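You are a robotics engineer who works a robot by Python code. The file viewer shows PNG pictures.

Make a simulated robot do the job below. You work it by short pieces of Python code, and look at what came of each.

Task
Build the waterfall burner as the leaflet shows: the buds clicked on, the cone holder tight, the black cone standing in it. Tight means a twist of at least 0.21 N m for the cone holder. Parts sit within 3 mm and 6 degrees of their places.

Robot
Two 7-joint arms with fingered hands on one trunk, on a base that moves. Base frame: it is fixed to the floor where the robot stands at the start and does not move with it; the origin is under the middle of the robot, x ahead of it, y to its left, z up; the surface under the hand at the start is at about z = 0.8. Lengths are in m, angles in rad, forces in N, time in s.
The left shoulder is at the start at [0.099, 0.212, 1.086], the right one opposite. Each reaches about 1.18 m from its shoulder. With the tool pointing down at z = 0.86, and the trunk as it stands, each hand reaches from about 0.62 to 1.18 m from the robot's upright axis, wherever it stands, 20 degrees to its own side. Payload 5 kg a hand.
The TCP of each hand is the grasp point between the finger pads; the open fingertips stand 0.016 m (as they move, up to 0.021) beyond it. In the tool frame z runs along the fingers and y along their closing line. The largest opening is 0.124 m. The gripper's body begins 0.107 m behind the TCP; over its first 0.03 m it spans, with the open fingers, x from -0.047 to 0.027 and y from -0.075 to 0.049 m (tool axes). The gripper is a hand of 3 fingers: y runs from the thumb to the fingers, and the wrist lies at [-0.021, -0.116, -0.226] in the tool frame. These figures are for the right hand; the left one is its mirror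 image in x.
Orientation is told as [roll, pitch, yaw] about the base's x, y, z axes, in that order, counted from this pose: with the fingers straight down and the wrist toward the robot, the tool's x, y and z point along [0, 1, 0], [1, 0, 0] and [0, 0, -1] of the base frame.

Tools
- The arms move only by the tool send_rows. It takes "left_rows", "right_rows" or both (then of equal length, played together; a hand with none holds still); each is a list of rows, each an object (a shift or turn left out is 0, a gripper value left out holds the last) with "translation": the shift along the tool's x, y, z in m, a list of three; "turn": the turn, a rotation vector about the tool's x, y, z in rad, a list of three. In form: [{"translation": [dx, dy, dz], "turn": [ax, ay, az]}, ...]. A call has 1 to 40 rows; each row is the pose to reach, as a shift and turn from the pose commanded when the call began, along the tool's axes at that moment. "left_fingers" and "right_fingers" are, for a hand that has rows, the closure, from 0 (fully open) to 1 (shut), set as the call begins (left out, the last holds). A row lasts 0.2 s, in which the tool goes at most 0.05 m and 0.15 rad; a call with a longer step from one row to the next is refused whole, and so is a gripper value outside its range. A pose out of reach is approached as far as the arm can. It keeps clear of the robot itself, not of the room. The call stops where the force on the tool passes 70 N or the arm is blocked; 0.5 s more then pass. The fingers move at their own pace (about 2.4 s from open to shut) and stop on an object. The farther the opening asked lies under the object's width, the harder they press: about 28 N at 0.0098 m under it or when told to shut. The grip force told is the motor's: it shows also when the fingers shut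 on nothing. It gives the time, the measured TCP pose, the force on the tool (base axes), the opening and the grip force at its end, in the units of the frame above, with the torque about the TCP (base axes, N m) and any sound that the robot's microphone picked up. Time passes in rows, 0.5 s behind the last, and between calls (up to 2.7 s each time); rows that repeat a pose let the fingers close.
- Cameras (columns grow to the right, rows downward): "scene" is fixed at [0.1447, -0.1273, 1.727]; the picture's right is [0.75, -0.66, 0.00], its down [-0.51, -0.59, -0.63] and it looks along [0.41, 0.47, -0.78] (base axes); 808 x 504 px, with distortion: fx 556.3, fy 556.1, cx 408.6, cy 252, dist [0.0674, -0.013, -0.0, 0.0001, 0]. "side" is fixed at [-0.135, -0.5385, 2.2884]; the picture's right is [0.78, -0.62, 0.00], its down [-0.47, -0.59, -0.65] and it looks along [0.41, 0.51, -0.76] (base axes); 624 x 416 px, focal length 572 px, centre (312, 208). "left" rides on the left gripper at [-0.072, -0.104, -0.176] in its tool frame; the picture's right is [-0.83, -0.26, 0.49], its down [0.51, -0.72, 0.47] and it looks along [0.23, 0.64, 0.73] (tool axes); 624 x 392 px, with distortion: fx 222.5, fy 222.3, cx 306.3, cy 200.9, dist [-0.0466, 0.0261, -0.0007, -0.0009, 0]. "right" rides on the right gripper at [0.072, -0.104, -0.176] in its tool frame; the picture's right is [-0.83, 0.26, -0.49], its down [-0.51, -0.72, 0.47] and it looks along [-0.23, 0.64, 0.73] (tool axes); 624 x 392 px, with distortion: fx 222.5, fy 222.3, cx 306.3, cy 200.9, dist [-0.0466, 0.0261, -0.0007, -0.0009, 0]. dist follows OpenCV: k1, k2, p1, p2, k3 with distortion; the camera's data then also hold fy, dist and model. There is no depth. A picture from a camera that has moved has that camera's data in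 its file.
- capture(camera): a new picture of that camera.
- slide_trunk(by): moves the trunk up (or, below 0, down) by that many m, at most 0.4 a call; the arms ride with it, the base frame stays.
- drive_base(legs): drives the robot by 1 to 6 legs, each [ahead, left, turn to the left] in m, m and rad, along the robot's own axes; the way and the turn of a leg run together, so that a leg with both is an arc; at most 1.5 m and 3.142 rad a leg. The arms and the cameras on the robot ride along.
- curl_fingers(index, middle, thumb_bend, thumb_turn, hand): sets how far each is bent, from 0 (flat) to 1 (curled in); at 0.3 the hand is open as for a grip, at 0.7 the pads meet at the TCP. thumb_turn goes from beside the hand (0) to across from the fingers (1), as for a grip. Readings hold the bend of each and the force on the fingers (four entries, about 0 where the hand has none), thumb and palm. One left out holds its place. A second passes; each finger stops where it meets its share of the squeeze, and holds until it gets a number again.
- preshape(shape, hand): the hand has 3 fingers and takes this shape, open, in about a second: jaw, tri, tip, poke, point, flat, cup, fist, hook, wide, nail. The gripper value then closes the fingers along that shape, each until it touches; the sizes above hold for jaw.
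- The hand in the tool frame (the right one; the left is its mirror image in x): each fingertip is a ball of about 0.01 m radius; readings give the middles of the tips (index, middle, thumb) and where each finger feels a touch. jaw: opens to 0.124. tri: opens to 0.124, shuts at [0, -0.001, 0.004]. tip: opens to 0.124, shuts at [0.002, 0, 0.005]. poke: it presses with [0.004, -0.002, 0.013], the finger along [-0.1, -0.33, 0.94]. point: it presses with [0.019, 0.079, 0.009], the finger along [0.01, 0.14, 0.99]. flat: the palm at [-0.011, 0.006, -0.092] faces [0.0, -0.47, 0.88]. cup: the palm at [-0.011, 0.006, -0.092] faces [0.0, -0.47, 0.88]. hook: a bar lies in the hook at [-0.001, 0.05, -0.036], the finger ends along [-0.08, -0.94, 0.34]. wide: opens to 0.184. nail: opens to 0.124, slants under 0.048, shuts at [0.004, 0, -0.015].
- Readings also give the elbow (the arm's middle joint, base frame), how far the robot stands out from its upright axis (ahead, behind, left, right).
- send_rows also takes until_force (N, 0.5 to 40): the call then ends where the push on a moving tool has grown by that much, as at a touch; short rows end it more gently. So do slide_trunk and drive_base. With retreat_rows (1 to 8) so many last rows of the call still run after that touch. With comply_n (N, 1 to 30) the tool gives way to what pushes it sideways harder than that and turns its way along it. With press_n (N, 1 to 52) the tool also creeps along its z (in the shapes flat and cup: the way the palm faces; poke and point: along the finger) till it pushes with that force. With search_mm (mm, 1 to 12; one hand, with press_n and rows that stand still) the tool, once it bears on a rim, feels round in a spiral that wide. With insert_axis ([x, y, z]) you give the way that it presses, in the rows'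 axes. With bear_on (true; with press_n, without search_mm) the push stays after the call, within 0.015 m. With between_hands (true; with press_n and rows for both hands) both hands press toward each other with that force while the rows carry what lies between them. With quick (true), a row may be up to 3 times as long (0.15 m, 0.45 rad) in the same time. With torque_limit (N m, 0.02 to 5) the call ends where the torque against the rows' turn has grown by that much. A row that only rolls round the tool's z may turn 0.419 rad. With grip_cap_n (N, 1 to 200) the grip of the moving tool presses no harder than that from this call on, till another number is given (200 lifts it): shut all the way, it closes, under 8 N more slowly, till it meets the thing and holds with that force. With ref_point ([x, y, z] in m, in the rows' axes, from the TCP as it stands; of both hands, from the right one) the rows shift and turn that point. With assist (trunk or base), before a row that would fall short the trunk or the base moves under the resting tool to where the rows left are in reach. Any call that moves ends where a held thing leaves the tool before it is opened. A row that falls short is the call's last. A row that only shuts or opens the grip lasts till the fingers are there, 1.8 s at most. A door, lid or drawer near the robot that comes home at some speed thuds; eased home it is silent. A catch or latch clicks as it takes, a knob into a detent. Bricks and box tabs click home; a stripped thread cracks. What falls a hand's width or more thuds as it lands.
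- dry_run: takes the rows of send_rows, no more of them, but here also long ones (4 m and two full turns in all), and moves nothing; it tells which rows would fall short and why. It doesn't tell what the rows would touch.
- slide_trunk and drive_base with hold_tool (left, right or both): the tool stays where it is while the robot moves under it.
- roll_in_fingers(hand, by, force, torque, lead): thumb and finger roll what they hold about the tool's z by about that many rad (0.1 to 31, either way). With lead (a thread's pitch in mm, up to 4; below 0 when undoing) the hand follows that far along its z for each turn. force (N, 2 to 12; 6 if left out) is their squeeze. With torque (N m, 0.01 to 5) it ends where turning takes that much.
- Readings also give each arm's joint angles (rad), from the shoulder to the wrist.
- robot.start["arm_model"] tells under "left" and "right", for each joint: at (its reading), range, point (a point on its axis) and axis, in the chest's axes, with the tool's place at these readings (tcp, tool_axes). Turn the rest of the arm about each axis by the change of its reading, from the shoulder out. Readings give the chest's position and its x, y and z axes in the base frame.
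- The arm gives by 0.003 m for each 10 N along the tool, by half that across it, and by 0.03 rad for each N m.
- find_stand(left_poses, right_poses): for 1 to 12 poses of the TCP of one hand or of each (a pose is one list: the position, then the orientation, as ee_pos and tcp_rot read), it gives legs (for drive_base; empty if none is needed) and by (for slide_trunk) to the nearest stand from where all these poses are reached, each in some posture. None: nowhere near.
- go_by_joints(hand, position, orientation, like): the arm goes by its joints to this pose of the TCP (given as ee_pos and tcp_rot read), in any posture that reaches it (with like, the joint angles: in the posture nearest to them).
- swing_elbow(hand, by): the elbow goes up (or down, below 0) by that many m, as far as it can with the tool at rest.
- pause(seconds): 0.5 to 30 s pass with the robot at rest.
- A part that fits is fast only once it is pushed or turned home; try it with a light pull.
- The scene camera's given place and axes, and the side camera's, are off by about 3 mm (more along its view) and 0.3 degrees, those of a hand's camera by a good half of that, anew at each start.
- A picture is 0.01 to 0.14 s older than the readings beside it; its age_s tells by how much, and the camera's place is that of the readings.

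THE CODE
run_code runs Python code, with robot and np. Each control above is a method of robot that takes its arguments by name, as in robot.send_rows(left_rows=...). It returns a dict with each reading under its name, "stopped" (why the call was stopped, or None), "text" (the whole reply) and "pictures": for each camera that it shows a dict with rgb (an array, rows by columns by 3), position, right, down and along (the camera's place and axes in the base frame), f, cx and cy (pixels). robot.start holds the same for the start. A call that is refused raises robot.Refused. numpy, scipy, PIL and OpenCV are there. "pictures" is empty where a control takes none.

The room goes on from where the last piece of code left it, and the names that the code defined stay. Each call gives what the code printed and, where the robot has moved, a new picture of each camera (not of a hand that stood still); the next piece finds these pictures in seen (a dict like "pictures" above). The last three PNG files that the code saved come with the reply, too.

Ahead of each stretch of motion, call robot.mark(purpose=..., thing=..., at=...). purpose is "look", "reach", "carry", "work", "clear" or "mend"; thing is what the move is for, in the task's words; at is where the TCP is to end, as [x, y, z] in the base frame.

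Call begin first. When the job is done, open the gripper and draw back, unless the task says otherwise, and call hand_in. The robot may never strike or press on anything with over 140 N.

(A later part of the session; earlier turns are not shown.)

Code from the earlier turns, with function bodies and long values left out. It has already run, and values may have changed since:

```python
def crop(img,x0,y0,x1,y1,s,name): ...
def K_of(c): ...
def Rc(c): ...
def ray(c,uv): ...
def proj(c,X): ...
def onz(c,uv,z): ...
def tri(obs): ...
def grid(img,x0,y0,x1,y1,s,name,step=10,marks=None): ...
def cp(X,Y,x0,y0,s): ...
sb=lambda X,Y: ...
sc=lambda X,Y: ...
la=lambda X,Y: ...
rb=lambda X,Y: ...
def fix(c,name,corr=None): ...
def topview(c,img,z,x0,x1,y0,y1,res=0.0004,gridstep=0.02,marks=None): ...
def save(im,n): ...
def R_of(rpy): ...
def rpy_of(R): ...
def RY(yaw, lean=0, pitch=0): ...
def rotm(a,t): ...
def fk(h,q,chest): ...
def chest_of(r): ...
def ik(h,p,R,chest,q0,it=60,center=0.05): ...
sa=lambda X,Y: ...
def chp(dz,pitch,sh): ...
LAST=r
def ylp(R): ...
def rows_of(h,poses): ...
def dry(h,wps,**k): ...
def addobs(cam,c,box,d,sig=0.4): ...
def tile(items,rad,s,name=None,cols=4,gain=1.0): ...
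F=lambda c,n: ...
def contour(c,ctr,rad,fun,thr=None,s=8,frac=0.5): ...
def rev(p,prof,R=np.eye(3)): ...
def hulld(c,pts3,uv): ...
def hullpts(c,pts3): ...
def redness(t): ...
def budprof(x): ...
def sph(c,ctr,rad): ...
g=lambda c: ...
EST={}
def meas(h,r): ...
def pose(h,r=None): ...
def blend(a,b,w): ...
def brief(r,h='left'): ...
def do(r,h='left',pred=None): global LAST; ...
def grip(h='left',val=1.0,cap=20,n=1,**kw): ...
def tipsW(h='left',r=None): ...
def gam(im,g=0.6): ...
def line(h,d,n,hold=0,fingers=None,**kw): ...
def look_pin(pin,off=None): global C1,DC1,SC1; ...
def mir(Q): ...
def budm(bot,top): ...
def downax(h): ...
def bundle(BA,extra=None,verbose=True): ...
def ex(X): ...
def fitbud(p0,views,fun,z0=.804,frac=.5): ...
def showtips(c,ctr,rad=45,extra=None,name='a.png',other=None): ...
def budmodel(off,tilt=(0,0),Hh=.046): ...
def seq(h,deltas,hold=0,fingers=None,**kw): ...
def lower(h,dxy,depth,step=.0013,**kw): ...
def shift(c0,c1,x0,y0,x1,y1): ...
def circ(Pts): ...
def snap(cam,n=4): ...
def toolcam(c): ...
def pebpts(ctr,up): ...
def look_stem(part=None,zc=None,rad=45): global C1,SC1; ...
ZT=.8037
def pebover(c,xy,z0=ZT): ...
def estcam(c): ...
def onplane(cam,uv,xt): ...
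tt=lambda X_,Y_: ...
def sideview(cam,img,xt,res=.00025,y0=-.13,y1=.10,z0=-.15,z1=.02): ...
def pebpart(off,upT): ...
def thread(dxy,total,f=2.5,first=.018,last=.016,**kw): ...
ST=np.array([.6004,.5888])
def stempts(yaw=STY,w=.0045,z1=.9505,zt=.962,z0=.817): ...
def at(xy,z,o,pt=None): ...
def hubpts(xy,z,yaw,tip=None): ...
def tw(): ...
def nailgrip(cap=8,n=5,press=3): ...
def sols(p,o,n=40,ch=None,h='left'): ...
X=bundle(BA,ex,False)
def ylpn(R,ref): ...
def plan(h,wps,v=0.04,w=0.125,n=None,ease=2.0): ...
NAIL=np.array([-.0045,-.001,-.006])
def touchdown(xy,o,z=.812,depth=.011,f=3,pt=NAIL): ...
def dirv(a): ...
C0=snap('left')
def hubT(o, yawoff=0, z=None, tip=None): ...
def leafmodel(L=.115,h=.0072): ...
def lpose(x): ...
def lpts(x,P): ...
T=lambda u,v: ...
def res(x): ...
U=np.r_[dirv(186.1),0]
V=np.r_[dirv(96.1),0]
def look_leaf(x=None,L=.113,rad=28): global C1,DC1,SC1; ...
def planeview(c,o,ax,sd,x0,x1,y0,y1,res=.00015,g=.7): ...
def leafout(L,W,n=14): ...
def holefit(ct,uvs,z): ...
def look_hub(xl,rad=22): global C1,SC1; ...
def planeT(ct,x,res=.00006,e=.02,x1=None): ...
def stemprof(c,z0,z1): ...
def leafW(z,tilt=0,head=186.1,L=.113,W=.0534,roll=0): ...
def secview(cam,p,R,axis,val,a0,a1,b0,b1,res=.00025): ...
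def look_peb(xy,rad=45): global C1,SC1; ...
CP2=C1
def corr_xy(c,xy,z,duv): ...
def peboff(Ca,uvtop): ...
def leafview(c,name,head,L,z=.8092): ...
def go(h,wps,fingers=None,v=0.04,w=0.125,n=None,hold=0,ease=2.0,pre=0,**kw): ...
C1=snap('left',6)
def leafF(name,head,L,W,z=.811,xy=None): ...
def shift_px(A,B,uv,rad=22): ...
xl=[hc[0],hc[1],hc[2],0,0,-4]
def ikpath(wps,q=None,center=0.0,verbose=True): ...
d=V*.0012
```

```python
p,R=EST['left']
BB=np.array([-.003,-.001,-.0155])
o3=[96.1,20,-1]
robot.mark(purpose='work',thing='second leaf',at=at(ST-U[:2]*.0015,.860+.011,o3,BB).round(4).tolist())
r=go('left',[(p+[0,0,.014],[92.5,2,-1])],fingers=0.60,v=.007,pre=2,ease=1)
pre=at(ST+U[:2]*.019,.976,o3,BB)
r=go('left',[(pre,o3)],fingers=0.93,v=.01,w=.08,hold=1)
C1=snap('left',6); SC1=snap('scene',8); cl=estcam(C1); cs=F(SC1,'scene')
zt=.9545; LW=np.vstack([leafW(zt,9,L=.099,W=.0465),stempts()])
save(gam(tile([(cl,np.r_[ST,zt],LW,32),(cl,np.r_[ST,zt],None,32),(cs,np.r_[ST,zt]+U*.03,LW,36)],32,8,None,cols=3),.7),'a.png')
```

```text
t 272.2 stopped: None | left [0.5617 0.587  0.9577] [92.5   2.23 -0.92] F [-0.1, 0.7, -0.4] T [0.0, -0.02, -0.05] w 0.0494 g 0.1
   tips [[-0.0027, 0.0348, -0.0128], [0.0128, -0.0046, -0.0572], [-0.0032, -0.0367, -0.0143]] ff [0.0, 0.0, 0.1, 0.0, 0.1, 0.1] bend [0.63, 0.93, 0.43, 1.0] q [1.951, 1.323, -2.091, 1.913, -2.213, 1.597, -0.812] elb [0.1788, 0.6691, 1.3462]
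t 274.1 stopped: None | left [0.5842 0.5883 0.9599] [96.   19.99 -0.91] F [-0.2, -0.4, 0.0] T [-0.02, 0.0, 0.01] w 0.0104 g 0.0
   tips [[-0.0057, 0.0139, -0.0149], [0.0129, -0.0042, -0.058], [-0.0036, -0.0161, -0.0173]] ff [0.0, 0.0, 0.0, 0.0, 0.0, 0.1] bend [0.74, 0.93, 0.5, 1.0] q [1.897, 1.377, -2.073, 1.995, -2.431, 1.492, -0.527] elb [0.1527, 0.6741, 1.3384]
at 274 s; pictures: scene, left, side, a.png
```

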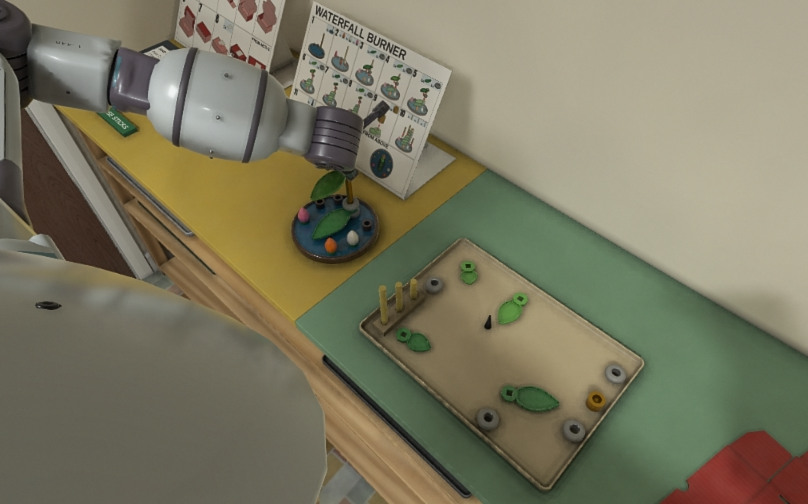

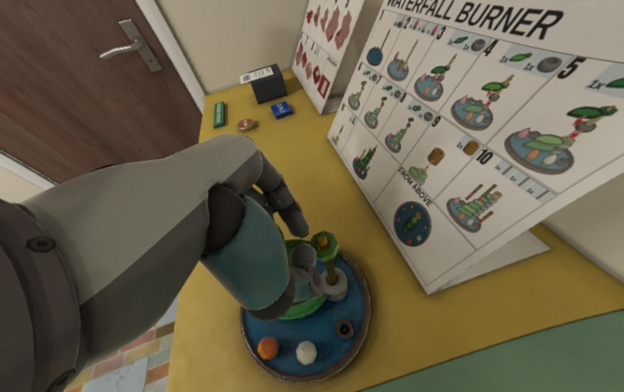

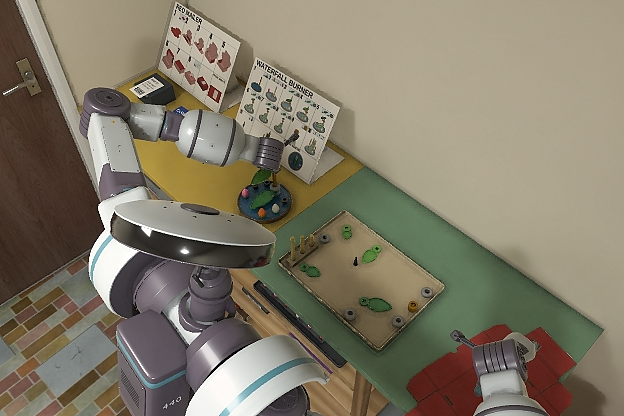

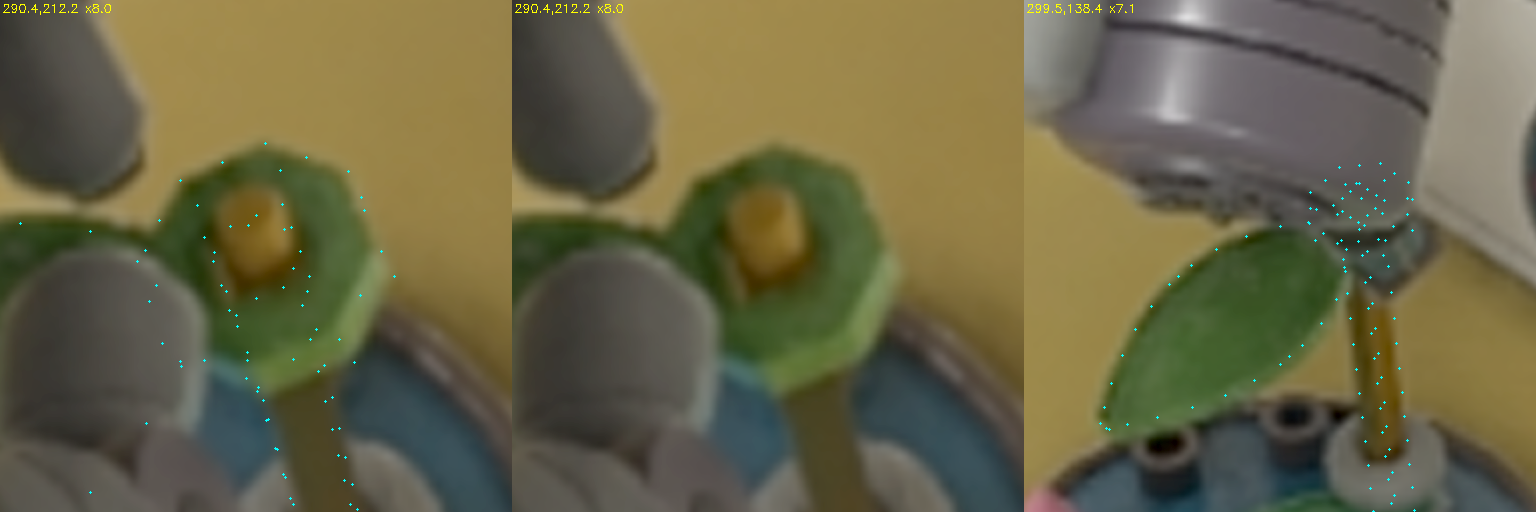

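```python
t0=at(ST-U[:2]*.0005,.9745,o3,BB)
r=go('left',[(t0,o3)],v=.008,ease=1)
def pushdown(zend,f=7,zfirst=.020):
    p,R=EST['left']; z0=(p+R@BB)[2]; total=z0-zend
    zs=list(np.linspace(0,min(zfirst,total),9)[1:]); a=zs[-1]; mid=total-.012-a
    if mid>0: n=int(np.ceil(mid/.005)); zs+=list(a+np.linspace(0,mid,n+1)[1:])
    a=zs[-1]
    if total-a>5e-4: n=int(np.ceil((total-a)/.002)); zs+=list(a+np.linspace(0,total-a,n+1)[1:])
    r=seq('left',[[0,0,-z] for z in zs],until_force=f); tw(); p,R=EST['left']; print('nail underside z',(p+R@BB)[2]-.011); return r
r=pushdown(.860+.011-.005)
def look_stack(zt,L,W,tilt=2):
    global C1,SC1
    C1=snap('left',5); SC1=snap('scene',8); cl=estcam(C1); cs=F(SC1,'scene')
    LW=np.vstack([leafW(zt,tilt,L=L,W=W),stempts()])
    save(gam(tile([(cl,np.r_[ST,zt],LW,55),(cl,np.r_[ST,zt],None,55),(cs,np.r_[ST,zt]+U*.03,LW,40)],55,5,None,cols=3),.7),'a.png')
p,R=EST['left']; look_stack((p+R@BB)[2]-.011,.099,.0465)
```

```text
t 275.4 stopped: None | left [0.6037 0.589  0.9581] [96.52 19.88 -0.91] F [-0.3, 0.4, 0.0] T [-0.03, -0.03, 0.01] w 0.0091 g 0.0
   tips [[-0.0066, 0.0141, -0.0138], [0.0127, -0.0037, -0.0573], [-0.003, -0.0149, -0.0161]] ff [0.0, 0.1, 0.0, 0.1, 0.0, 0.0] bend [0.74, 0.93, 0.5, 1.0] q [1.888, 1.34, -2.061, 1.944, -2.412, 1.482, -0.531] elb [0.1712, 0.6705, 1.3378]
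t 282.0 stopped: stopped in row 30 (left hand): the force on the tool changed by as much as was asked; the commanded pose now lies on the row's line, as far along as the tool got | left [0.6037 0.5911 0.8569] [96.54 19.88 -0.85] F [-0.4, 0.4, 2.1] T [0.0, -0.02, 0.0] w 0.0093 g 6.3
   tips [[-0.0059, 0.0144, -0.0143], [0.0132, -0.0043, -0.0609], [-0.0031, -0.0137, -0.0184]] ff [3.0, 0.1, 0.0, 0.0, 3.9, 0.0] bend [0.74, 0.95, 0.5, 1.0] q [1.773, 1.241, -2.152, 1.834, -2.478, 1.346, -0.377] elb [0.2152, 0.6563, 1.3148]
   >> left_touch: [[-0.0057, 0.0062, -0.0152], -, [-0.001, -0.0064, -0.0135]]
   >> stopped in row 30 (left hand): the force on the tool changed by as much as was asked; the commanded pose now lies on the row's line, as far along as the tool got
   touch world [[0.6032, 0.5971, 0.8732], None, [0.6009, 0.5841, 0.8698]] tips z [0.8726 0.8751]
nail underside z 0.861480862739586
at 282 s; pictures: scene, left, side, a.png
```

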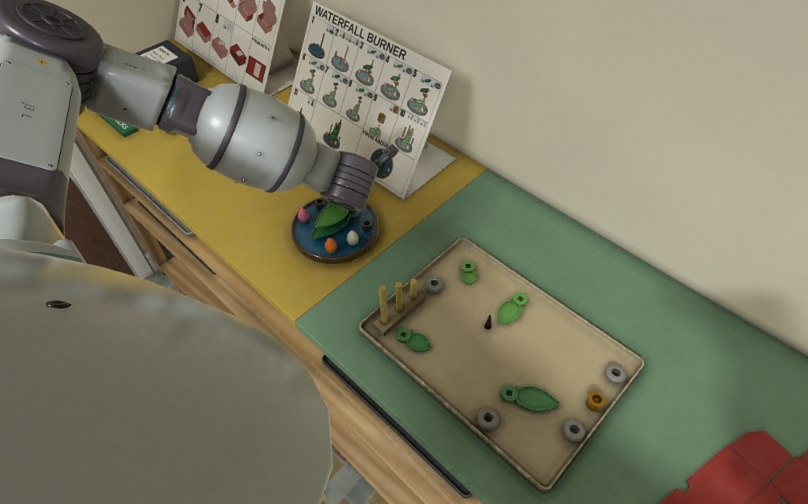

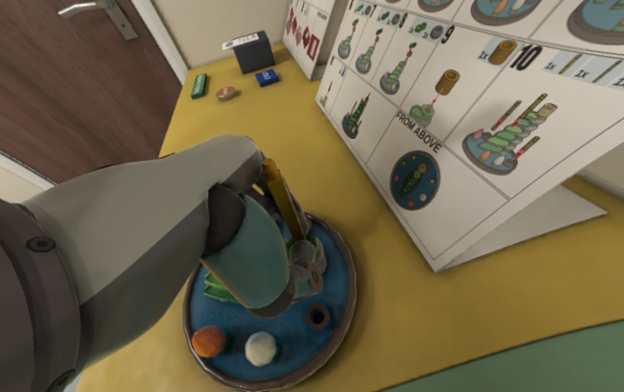

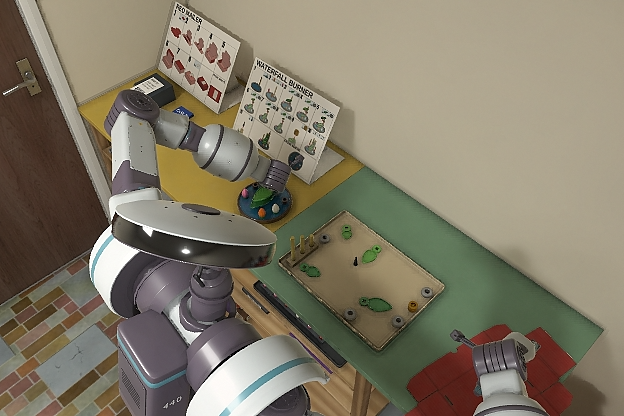

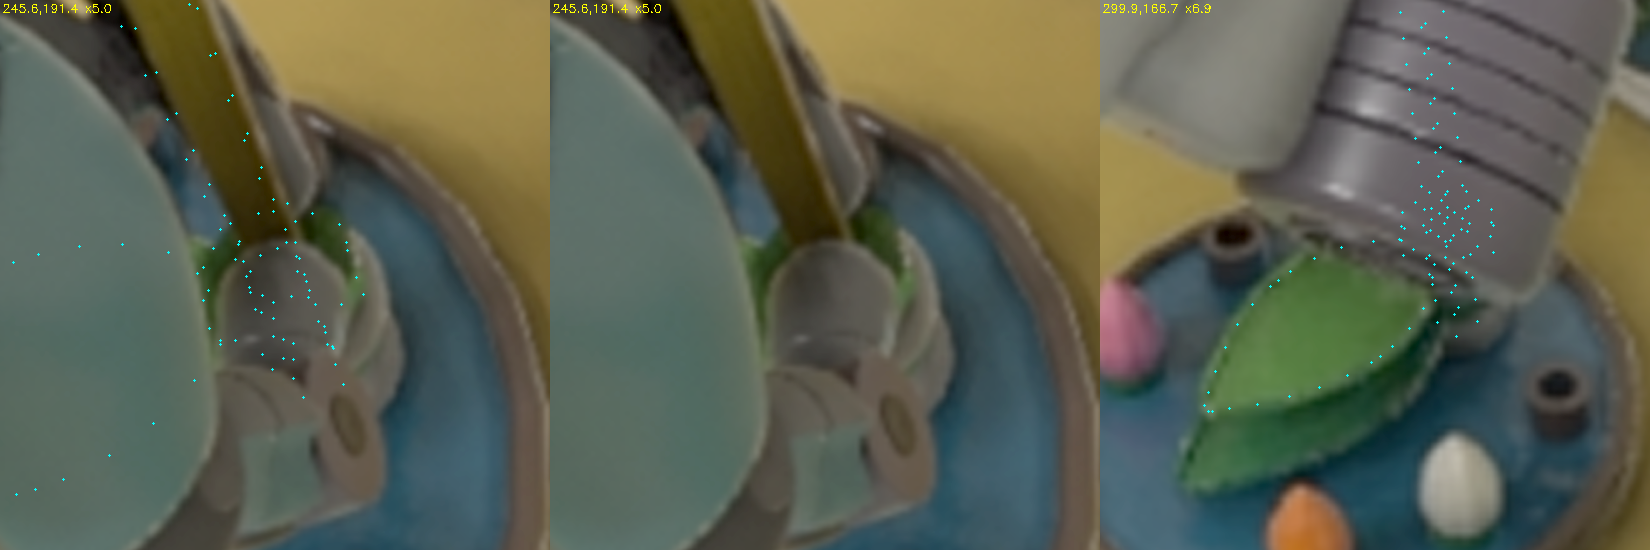

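```python
p,R=EST['left']; P4=X['P4'][:2]
for oP in ([94,0,-1],[274,15,-1]):
    mid=(oP[0]+96)/2
    wp=[(p+[0,0,.11],[96.5,20,-1]),(np.array([.60,.555,1.0]),[96.5+(oP[0]-96)*.1,16,-1]),(np.array([.62,.33,.985]),[mid,8,-1]),(np.array([.53,.11,.92]),oP),(at(P4,.83,oP,NAIL),oP),(at(P4,.804,oP,NAIL),oP)]
    ikpath([('a',p_,o_) for p_,o_ in wp]); dry('left',wp)
cs=F(SC1,'scene')
save(gam(np.hstack([topview(cs,cs['rgb'],.812,.44,.79,-.09,.16,res=.0004),topview(cs,cs['rgb'],.812,.44,.79,.16,.40,res=.0004)][::-1]),.75),'a.png')
```

```text
a err 0.0000 margin 0.39 [ 1.93  1.35 -2.09  1.96 -2.4   1.49 -0.54] elbow [0.17 0.67 1.34]
a err 0.0000 margin 0.40 [ 1.98  1.31 -2.05  2.   -2.3   1.61 -0.58] elbow [0.19 0.67 1.35]
a err 0.0000 margin 0.19 [ 1.9   0.89 -1.98  1.99 -2.02  1.82 -0.31] elbow [0.36 0.56 1.35]
a err 0.0000 margin 0.08 [ 1.72  0.49 -1.9   1.97 -1.79  1.92  0.04] elbow [0.47 0.41 1.29]
a err 0.0000 margin 0.09 [ 1.58  0.37 -1.97  1.9  -1.88  1.86  0.15] elbow [0.47 0.36 1.22]
a err 0.0000 margin 0.15 [ 1.55  0.36 -1.99  1.87 -1.91  1.83  0.14] elbow [0.47 0.35 1.2 ]
22 rows: every row is in reach
left fingertips at the last pose, as now bent (base frame): [[0.49, 0.082, 0.811], [0.472, 0.061, 0.855], [0.488, 0.054, 0.813]]
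a err 0.0000 margin 0.39 [ 1.93  1.35 -2.09  1.96 -2.4   1.49 -0.54] elbow [0.17 0.67 1.34]
a err 0.0000 margin 0.25 [ 1.95  1.22 -2.02  1.91 -2.14  1.76 -0.32] elbow [0.23 0.65 1.35]
a err 0.0000 margin 0.04 [ 1.75  0.8  -1.76  1.48 -1.22  1.89  0.84] elbow [0.39 0.53 1.31]
a err 0.0000 margin 0.17 [ 1.62  0.91 -1.77  1.87 -1.13  0.86  2.39] elbow [0.35 0.57 1.27]
a err 0.0000 margin 0.58 [ 1.51  0.82 -1.85  1.84 -1.25  0.7   2.42] elbow [0.36 0.54 1.22]
a err 0.0000 margin 0.58 [ 1.47  0.8  -1.85  1.8  -1.25  0.68  2.39] elbow [0.37 0.53 1.21]
34 rows: every row is in reach
left fingertips at the last pose, as now bent (base frame): [[0.491, 0.052, 0.811], [0.519, 0.074, 0.849], [0.493, 0.08, 0.813]]
at 282 s; pictures: scene, side, a.png
```

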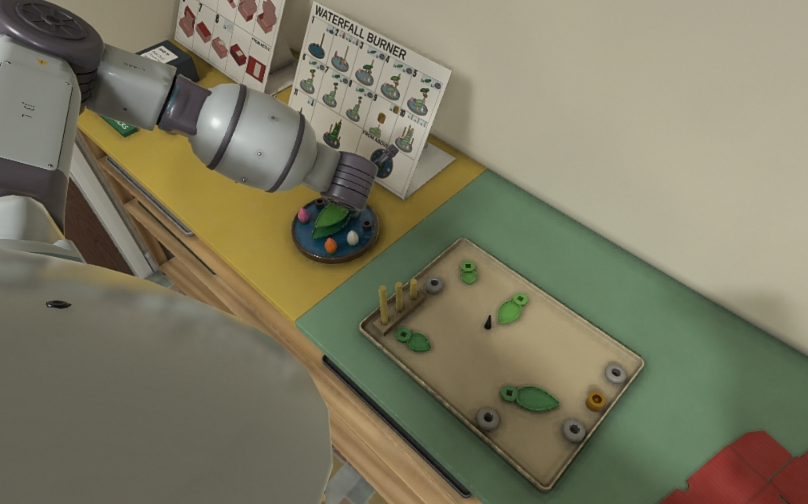

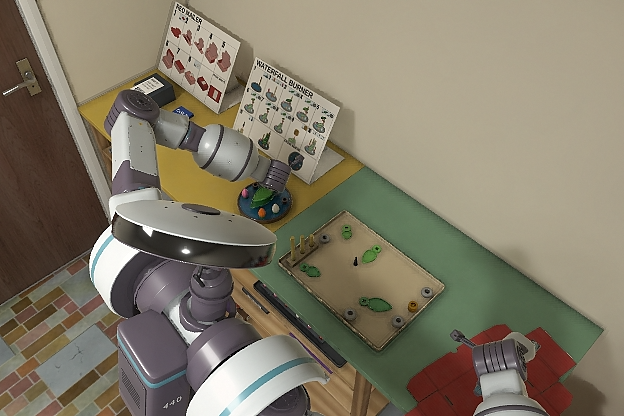

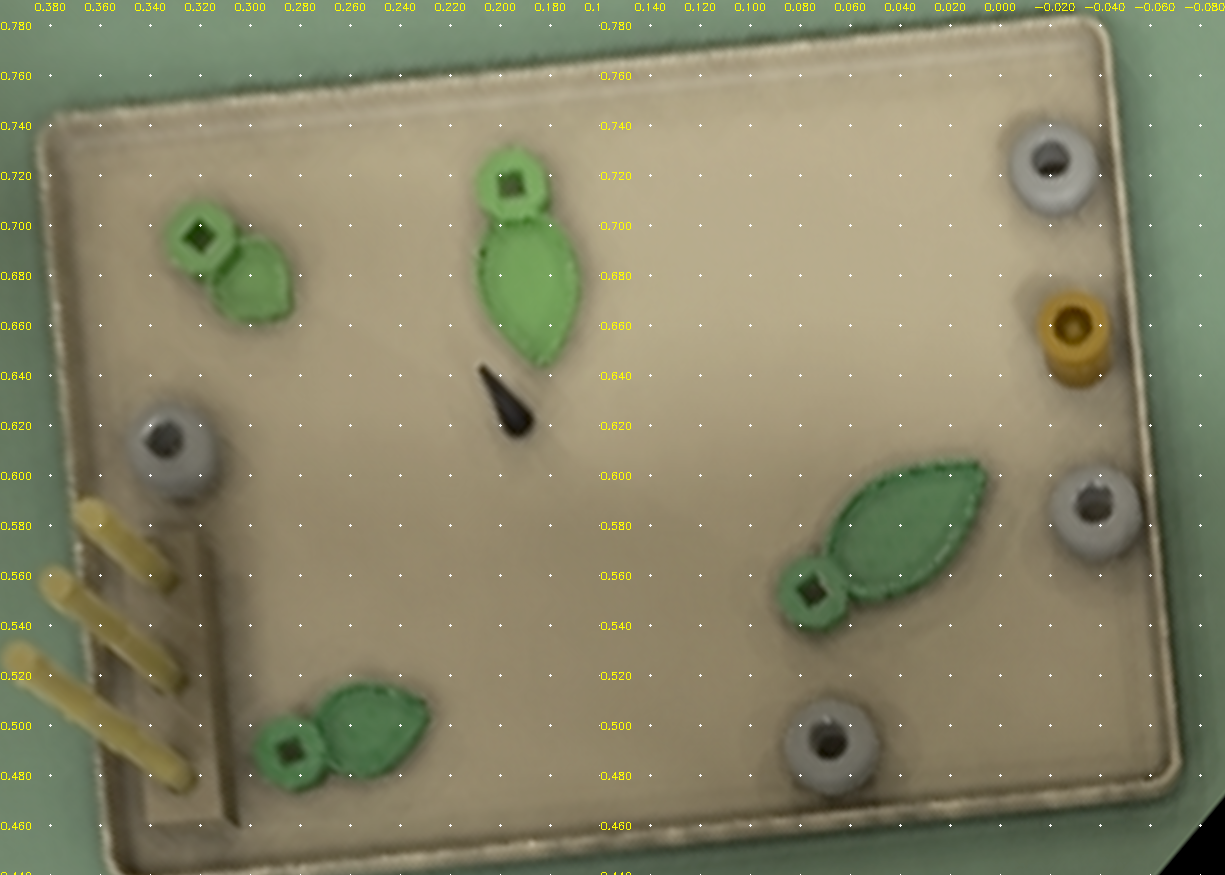

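```python
oP=[94,5,-1]
robot.mark(purpose='clear',thing='second leaf',at=(p+[0,0,.11]).round(4).tolist())
r=go('left',[(p+[0,0,.045],[96.5,19.9,-1])],fingers=0.64,v=.022,pre=1)
robot.mark(purpose='reach',thing='third pebble',at=at(P4,ZT,oP,NAIL).round(4).tolist())
wp=[(p+[0,0,.112],[96.5,19.9,-1]),(np.array([.60,.555,.998]),[96,16,-1]),(np.array([.62,.33,.975]),[95,8,-1]),(np.array([.525,.11,.90]),oP),(at(P4,.85,oP,NAIL)+[.002,.004,0],oP),(at(P4,.828,oP,NAIL),oP)]
r=go('left',wp,hold=1,ease=1.7)
look_peb(P4)
```

```text
t 284.7 stopped: None | left [0.6034 0.5899 0.9028] [96.53 20.05 -1.04] F [-0.2, 0.0, -0.1] T [-0.01, 0.01, 0.03] w 0.0458 g 0.0
   tips [[-0.0031, 0.033, -0.0158], [0.0128, -0.004, -0.0565], [-0.0035, -0.0331, -0.0173]] ff [0.0, 0.1, 0.0, 0.1, 0.1, 0.1] bend [0.65, 0.93, 0.46, 1.0] q [1.827, 1.292, -2.11, 1.89, -2.452, 1.407, -0.447] elb [0.1949, 0.6654, 1.3248]
t 289.2 stopped: None | left [0.4834 0.0696 0.8203] [93.81  5.16 -1.04] F [0.1, 0.1, -0.7] T [0.02, -0.01, 0.0] w 0.0458 g 0.1
   tips [[-0.0031, 0.033, -0.0158], [0.0128, -0.004, -0.0565], [-0.0035, -0.0331, -0.0173]] ff [0.0, 0.1, 0.1, 0.0, 0.1, 0.1] bend [0.65, 0.93, 0.46, 1.0] q [1.688, 0.305, -2.133, 1.936, -1.855, 1.733, 0.276] elb [0.488, 0.3269, 1.263]
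at 289 s; pictures: scene, left, side, a.png
```

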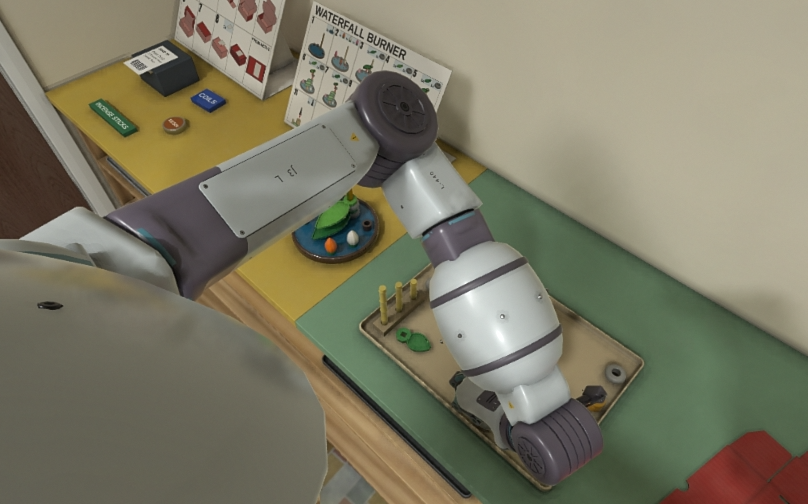

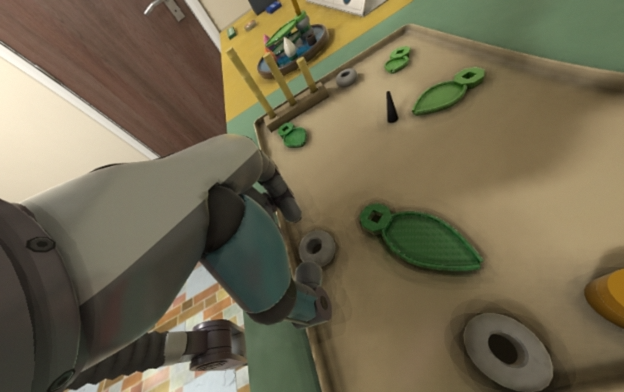

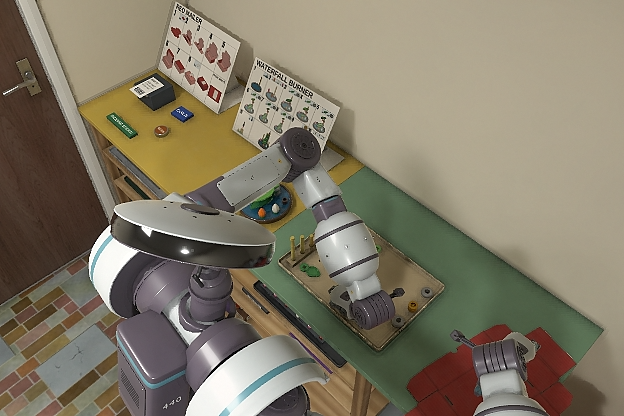

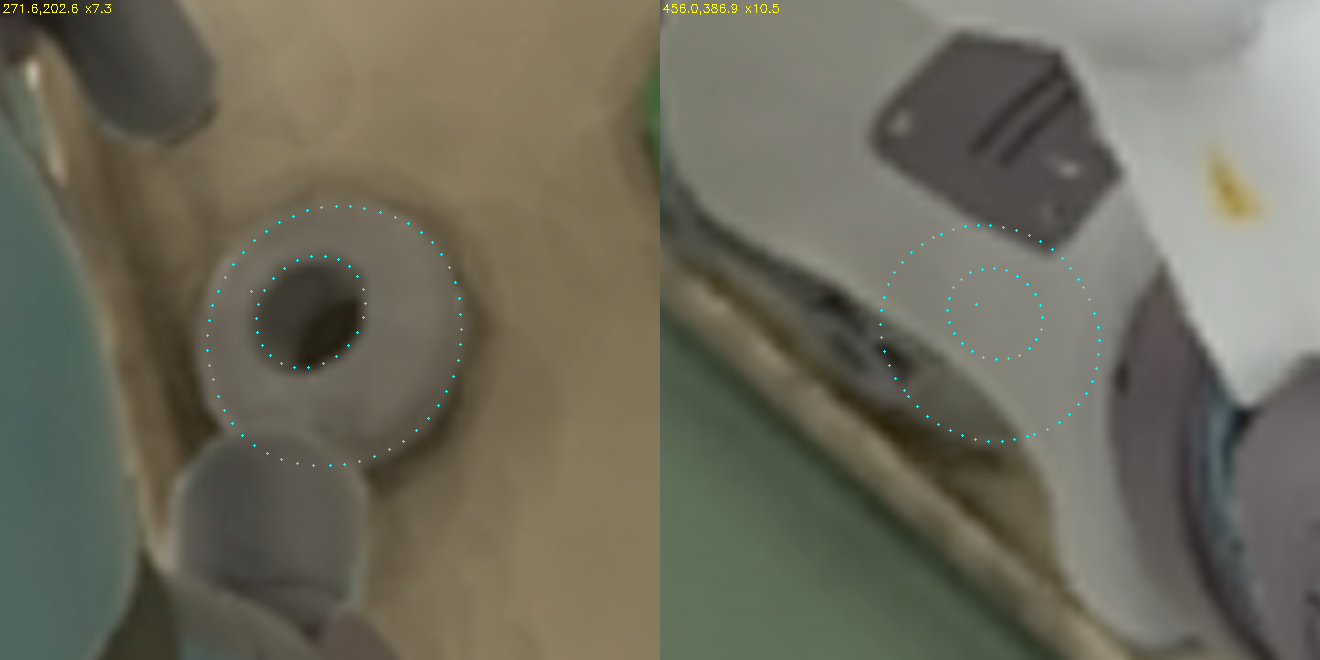

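```python
CP4=C1
xy=corr_xy(estcam(C1),P4,.811,np.array([-3,3])/7.33); print(xy-P4)
r=touchdown(xy,oP)
r=nailgrip(cap=6,n=6,press=3)
Ca=snap('left',4)
def held2(): return sum(t is not None for t in LAST.get('left_touch',[]))>=2 and LAST['left_grasp_force']>3
if held2():
    robot.mark(purpose='carry',thing='third pebble',at=[.599,.588,.857])
    r=seq('left',[[0,0,d] for d in (.001,.003,.006,.010,.016,.023)]); tw()
Cb=snap('left',5); p,R=EST['left']
off=np.array([-.0045,-.001,-.012]); upT=R.T@[0,0,1.]
save(gam(tile([(toolcam(Ca),off,pebpart(off,upT),30),(toolcam(Cb),off,pebpart(off,upT),30)],30,11,None,cols=2),.6),'a.png')
```

```text
[-0.0005 -0.0002]
t 291.6 stopped: stopped in row 9 (left hand): the force on the tool changed by as much as was asked; the commanded pose now lies on the row's line, as far along as the tool got | left [0.4885 0.0669 0.7997] [93.81  5.16 -1.04] F [0.0, -0.2, 2.9] T [-0.04, 0.02, -0.02] w 0.0441 g 0.0
   tips [[-0.0028, 0.0322, -0.0142], [0.0128, -0.004, -0.0565], [-0.0031, -0.033, -0.0156]] ff [0.8, 0.0, 0.0, 0.0, 1.4, 0.0] bend [0.65, 0.93, 0.47, 1.0] q [1.662, 0.293, -2.145, 1.892, -1.878, 1.714, 0.26] elb [0.4863, 0.3209, 1.2505]
   >> left_touch: [[-0.0081, 0.028, -0.004], -, [0.0036, -0.0249, -0.0054]]
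   >> stopped in row 9 (left hand): the force on the tool changed by as much as was asked; the commanded pose now lies on the row's line, as far along as the tool got
   touch world [[0.4943, 0.0953, 0.8049], None, [0.4861, 0.0417, 0.8043]] tips z [0.8147 0.8149]
t 293.3 stopped: None | left [0.4881 0.0662 0.7975] [93.81  5.27 -1.04] F [-0.1, -0.2, 4.1] T [0.05, -0.02, 0.0] w 0.03 g 6.2
   tips [[-0.0042, 0.0241, -0.0146], [0.0128, -0.004, -0.0678], [-0.0031, -0.0269, -0.0176]] ff [8.4, 0.0, 0.1, 0.0, 7.2, 0.0] bend [0.71, 0.98, 0.5, 1.0] q [1.66, 0.293, -2.147, 1.89, -1.88, 1.714, 0.262] elb [0.4901, 0.3227, 1.249]
   >> left_mean force: [-0.01, 0.12, 2.17]
   >> left_touch: [[-0.0071, 0.0168, -0.0117], -, [-0.0011, -0.0182, -0.0159]]
   touch world [[0.493, 0.0831, 0.8101], None, [0.489, 0.0477, 0.8131]] tips z [0.8129 0.8148]
t 295.0 stopped: None | left [0.4883 0.068  0.8205] [93.79  4.81 -1.38] F [0.0, 0.0, -0.1] T [-0.03, 0.0, 0.02] w 0.029 g 6.0
   tips [[-0.0058, 0.0239, -0.0141], [0.012, -0.003, -0.0701], [-0.0028, -0.0266, -0.0161]] ff [5.9, 0.1, 0.0, 0.0, 5.9, 0.1] bend [0.71, 1.0, 0.5, 1.0] q [1.688, 0.304, -2.128, 1.92, -1.85, 1.738, 0.258] elb [0.49, 0.3251, 1.2641]
   >> left_touch: [[-0.0062, 0.0171, -0.0141], -, [-0.0005, -0.0174, -0.0154]]
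   touch world [[0.492, 0.0842, 0.8354], None, [0.4886, 0.0494, 0.8355]] tips z [0.8356 0.8362]
at 295 s; pictures: scene, left, side, a.png
```

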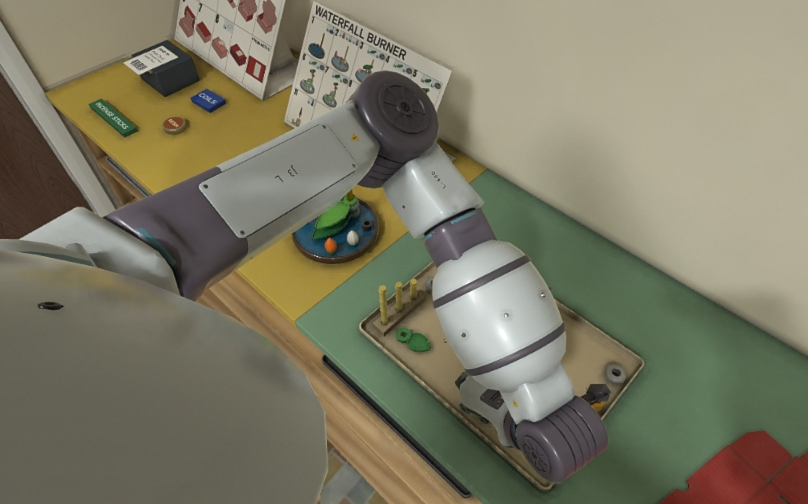

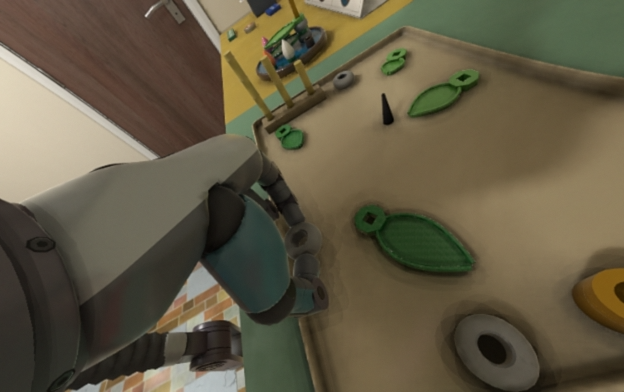

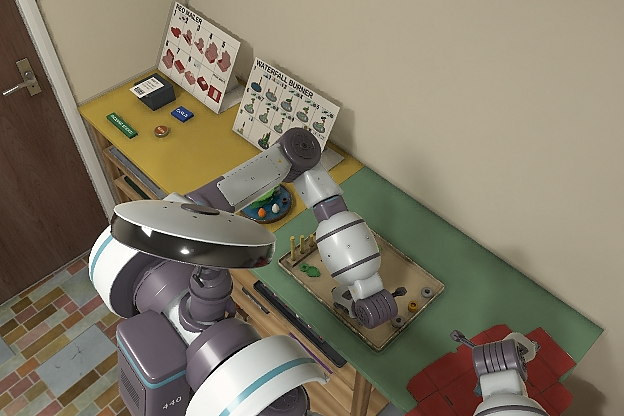

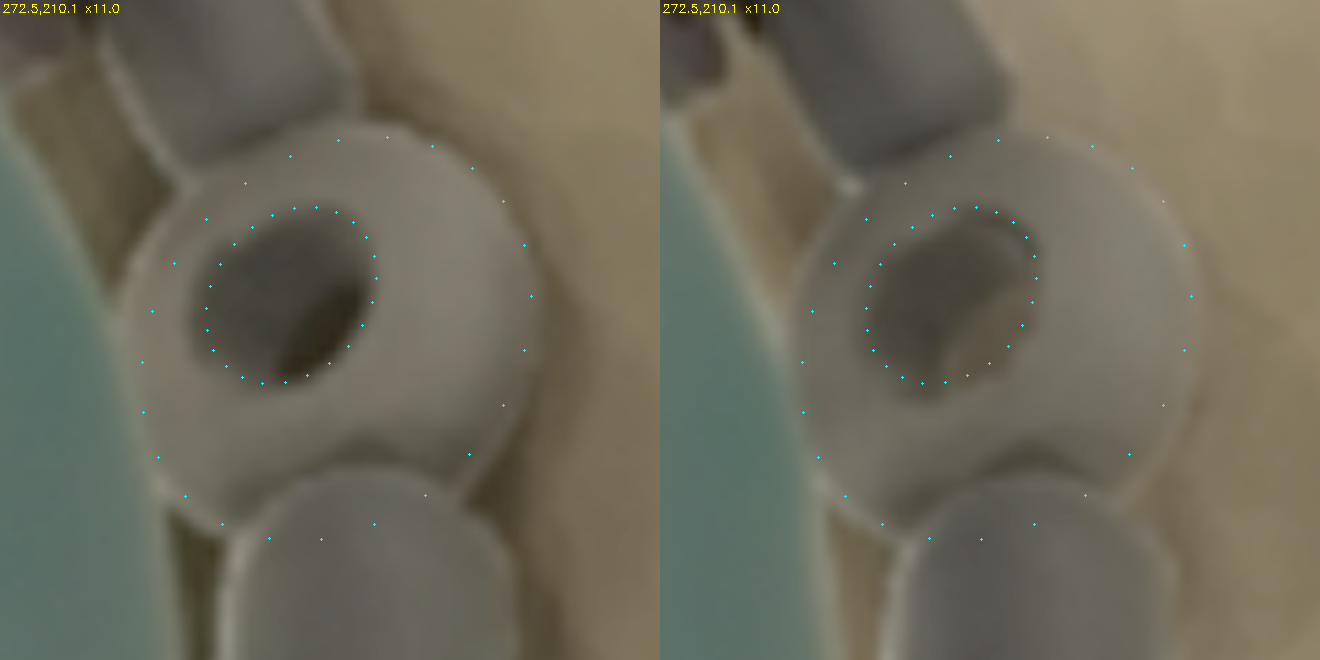

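```python
off=np.array([-.004,-.0014,-.012]); oS=[135,8,-1.2]; p,R=EST['left']
tgt=at(ST,.9745,oS,off)
wp=[(p+[.004,.006,.05],[95,5,-1.2]),(np.array([.60,.28,.965]),[115,6,-1.2]),(np.array([.608,.50,.985]),[132,8,-1.2]),(tgt+[0,-.008,.008],oS),(tgt,oS)]
r=go('left',wp,v=.036,ease=2.5,hold=1)
def look_stem(part=None,zc=None,rad=45):
    global C1,SC1
    C1=snap('left'); SC1=snap('scene',8)
    p,R=EST['left']; ctr=p+R@off if zc is None else np.r_[ST,zc]
    c=F(SC1,'scene'); c3=estcam(C1); pts=stempts()
    if part is not None: pts=np.vstack([pts,part@R.T+p])
    im=tile([(c,ctr,pts,rad*.6),(c3,ctr,pts,rad),(c3,ctr,None,rad)],rad,260/rad,None,cols=3)
    save(gam(im,.7),'a.png'); print('part centre - stem',(p+R@off)-np.r_[ST,0])
look_stem(pebpart(off,upT))
```

```text
t 299.5 stopped: None | left [0.597  0.5893 0.9613] [134.92   7.73  -1.39] F [-0.1, 0.1, -0.7] T [-0.01, 0.01, 0.0] w 0.0285 g 5.9
   tips [[-0.0058, 0.0239, -0.0141], [0.013, -0.0024, -0.0713], [-0.0028, -0.0266, -0.0161]] ff [5.7, 0.0, 0.0, 0.0, 5.7, 0.0] bend [0.71, 1.0, 0.5, 1.0] q [1.979, 1.094, -2.157, 1.618, -1.801, 1.745, -0.208] elb [0.2756, 0.623, 1.3675]
   >> left_touch: [[-0.0062, 0.0172, -0.0146], -, [-0.0018, -0.0185, -0.016]]
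part centre - stem [-0.0003  0.0005  0.9741]
at 300 s; pictures: scene, left, side, a.png
```

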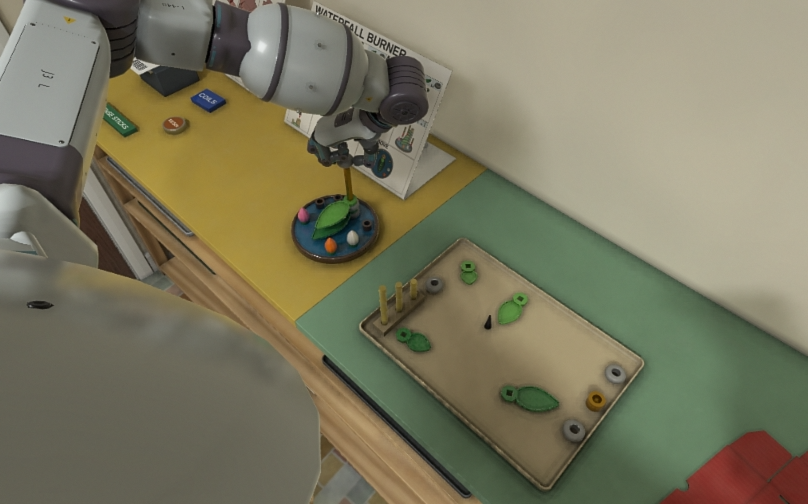

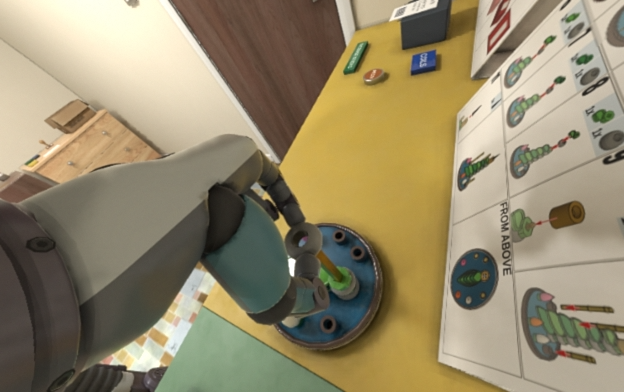

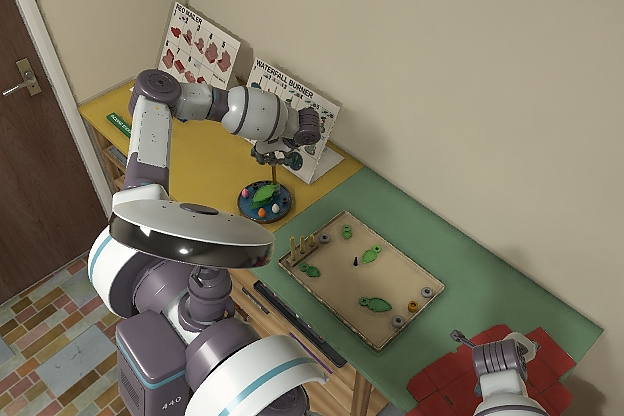

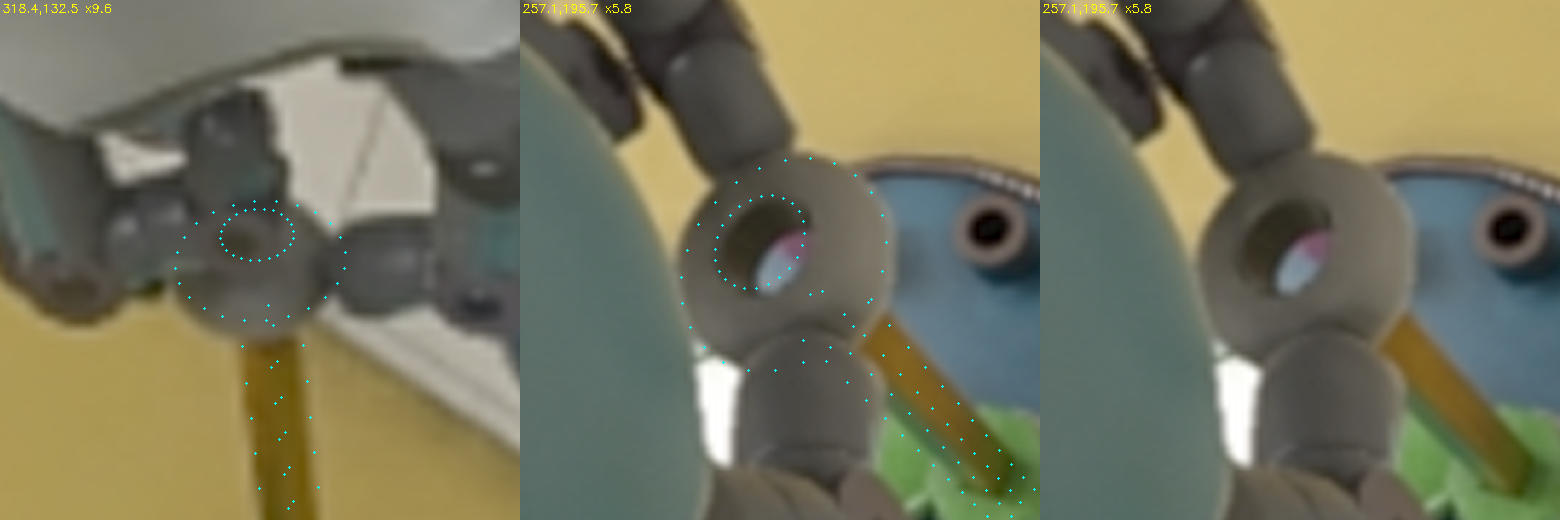

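```python
def threadlean(dxy,zend,lean1=None,f=3.5):
    p,R=EST['left']; c0=p+R@off; o0=ylpn(R,135); total=c0[2]-zend
    zs=list(np.linspace(0,min(.027,total),10)[1:]); a=zs[-1]; mid=total-.012-a
    if mid>0: n=int(np.ceil(mid/.005)); zs+=list(a+np.linspace(0,mid,n+1)[1:])
    a=zs[-1]
    if total-a>5e-4: n=int(np.ceil((total-a)/.002)); zs+=list(a+np.linspace(0,total-a,n+1)[1:])
    ps=[]
    for z in zs:
        o=o0.copy()
        if lean1 is not None: o[1]+=(lean1-o0[1])*np.clip((z-.033)/.045,0,1)
        ps.append((c0+[dxy[0],dxy[1],-z]-RY(*o)@off,RY(*o)))
    r=do(robot.send_rows(left_rows=rows_of('left',ps),until_force=f),'left',ps[-1]); tw(); p,R=EST['left']; print('part centre',p+R@off); return r
r=threadlean((0,-.0002),.864,19)
look_stem(pebpart(off,EST['left'][1].T@[0,0,1.]))
```

```text
t 305.8 stopped: stopped in row 29 (left hand): the force on the tool changed by as much as was asked; the commanded pose now lies on the row's line, as far along as the tool got | left [0.6002 0.5903 0.8566] [135.19  19.13  -0.97] F [1.0, 0.3, 1.1] T [-0.01, 0.01, -0.02] w 0.0281 g 6.0
   tips [[-0.005, 0.023, -0.0139], [0.013, -0.0024, -0.0713], [-0.0035, -0.0258, -0.0156]] ff [5.9, 0.0, 0.0, 0.1, 5.9, 0.0] bend [0.71, 1.0, 0.5, 1.0] q [1.773, 1.042, -2.142, 1.604, -2.005, 1.599, 0.037] elb [0.2952, 0.6099, 1.3129]
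   >> left_touch: [[-0.0053, 0.0158, -0.0146], -, [-0.0036, -0.0177, -0.0157]]
   >> stopped in row 29 (left hand): the force on the tool changed by as much as was asked; the commanded pose now lies on the row's line, as far along as the tool got
   touch world [[0.5893, 0.6014, 0.8724], None, [0.6118, 0.5765, 0.8723]] tips z [0.8717 0.8721]
part centre [0.6012 0.5891 0.8692]
part centre - stem [0.0008 0.0003 0.8692]
at 306 s; pictures: scene, left, side, a.png
```

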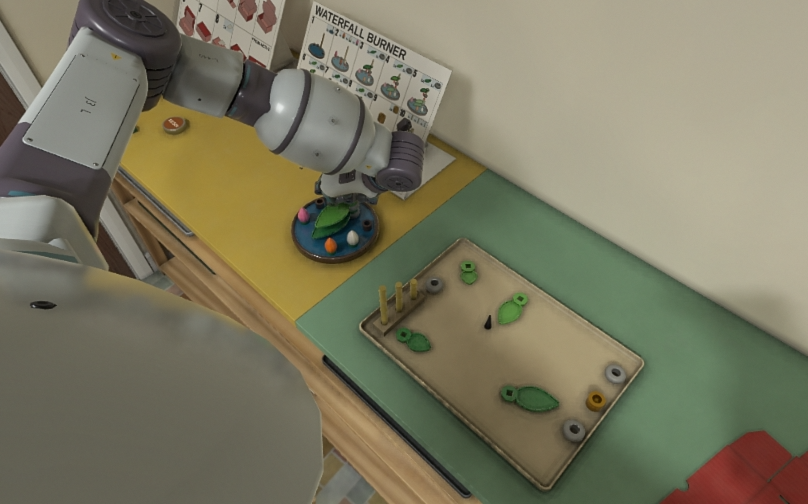

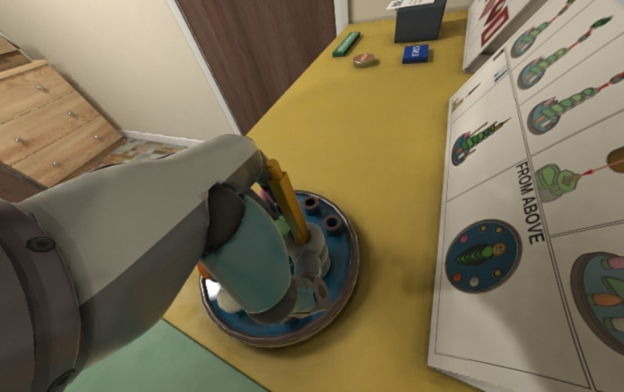

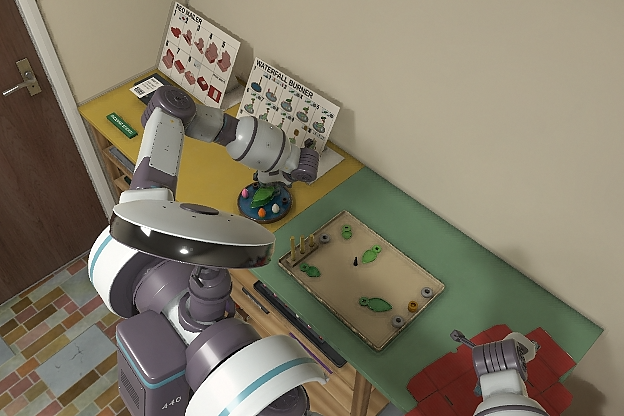

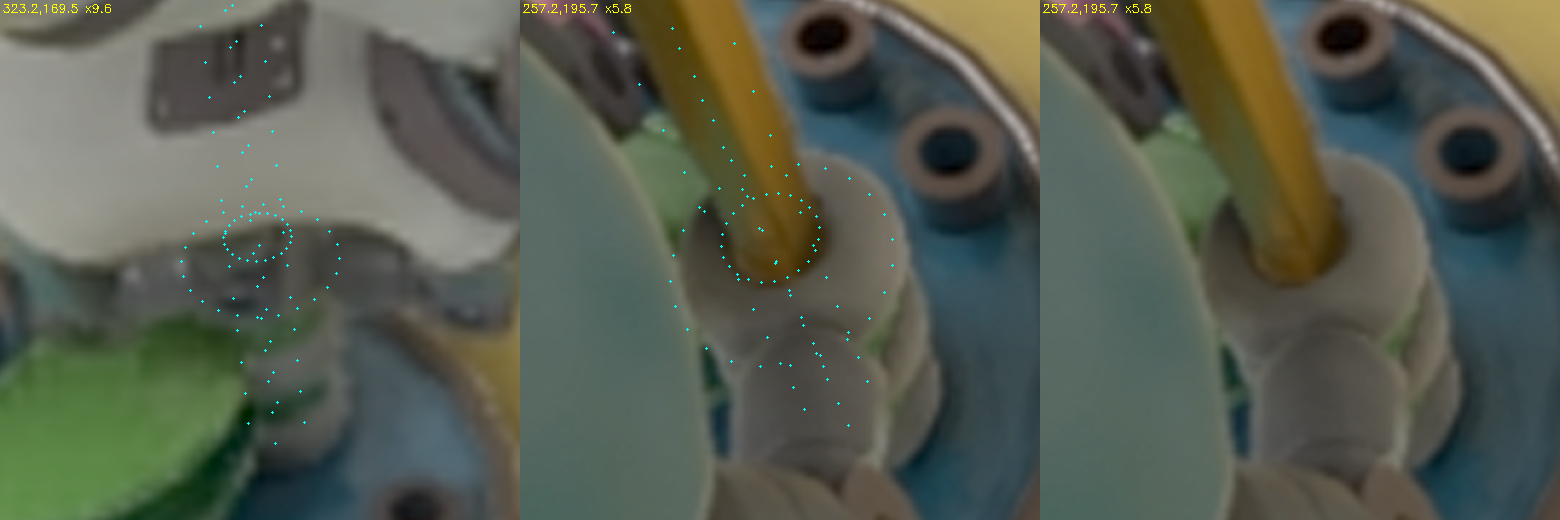

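```python
ims=[leafview(k,'L3',-52.6,.086) for k in (estcam(CP4),estcam(Ca),F(SC1,'scene'))]
save(np.vstack(ims),'a.png')
ims=[leafview(k,'L4',188.8,.072) for k in (estcam(CP2),F(C0,'left'),F(SC1,'scene'))]
save(np.vstack(ims),'b.png')
```

```text
at 306 s; pictures: a.png, b.png
```

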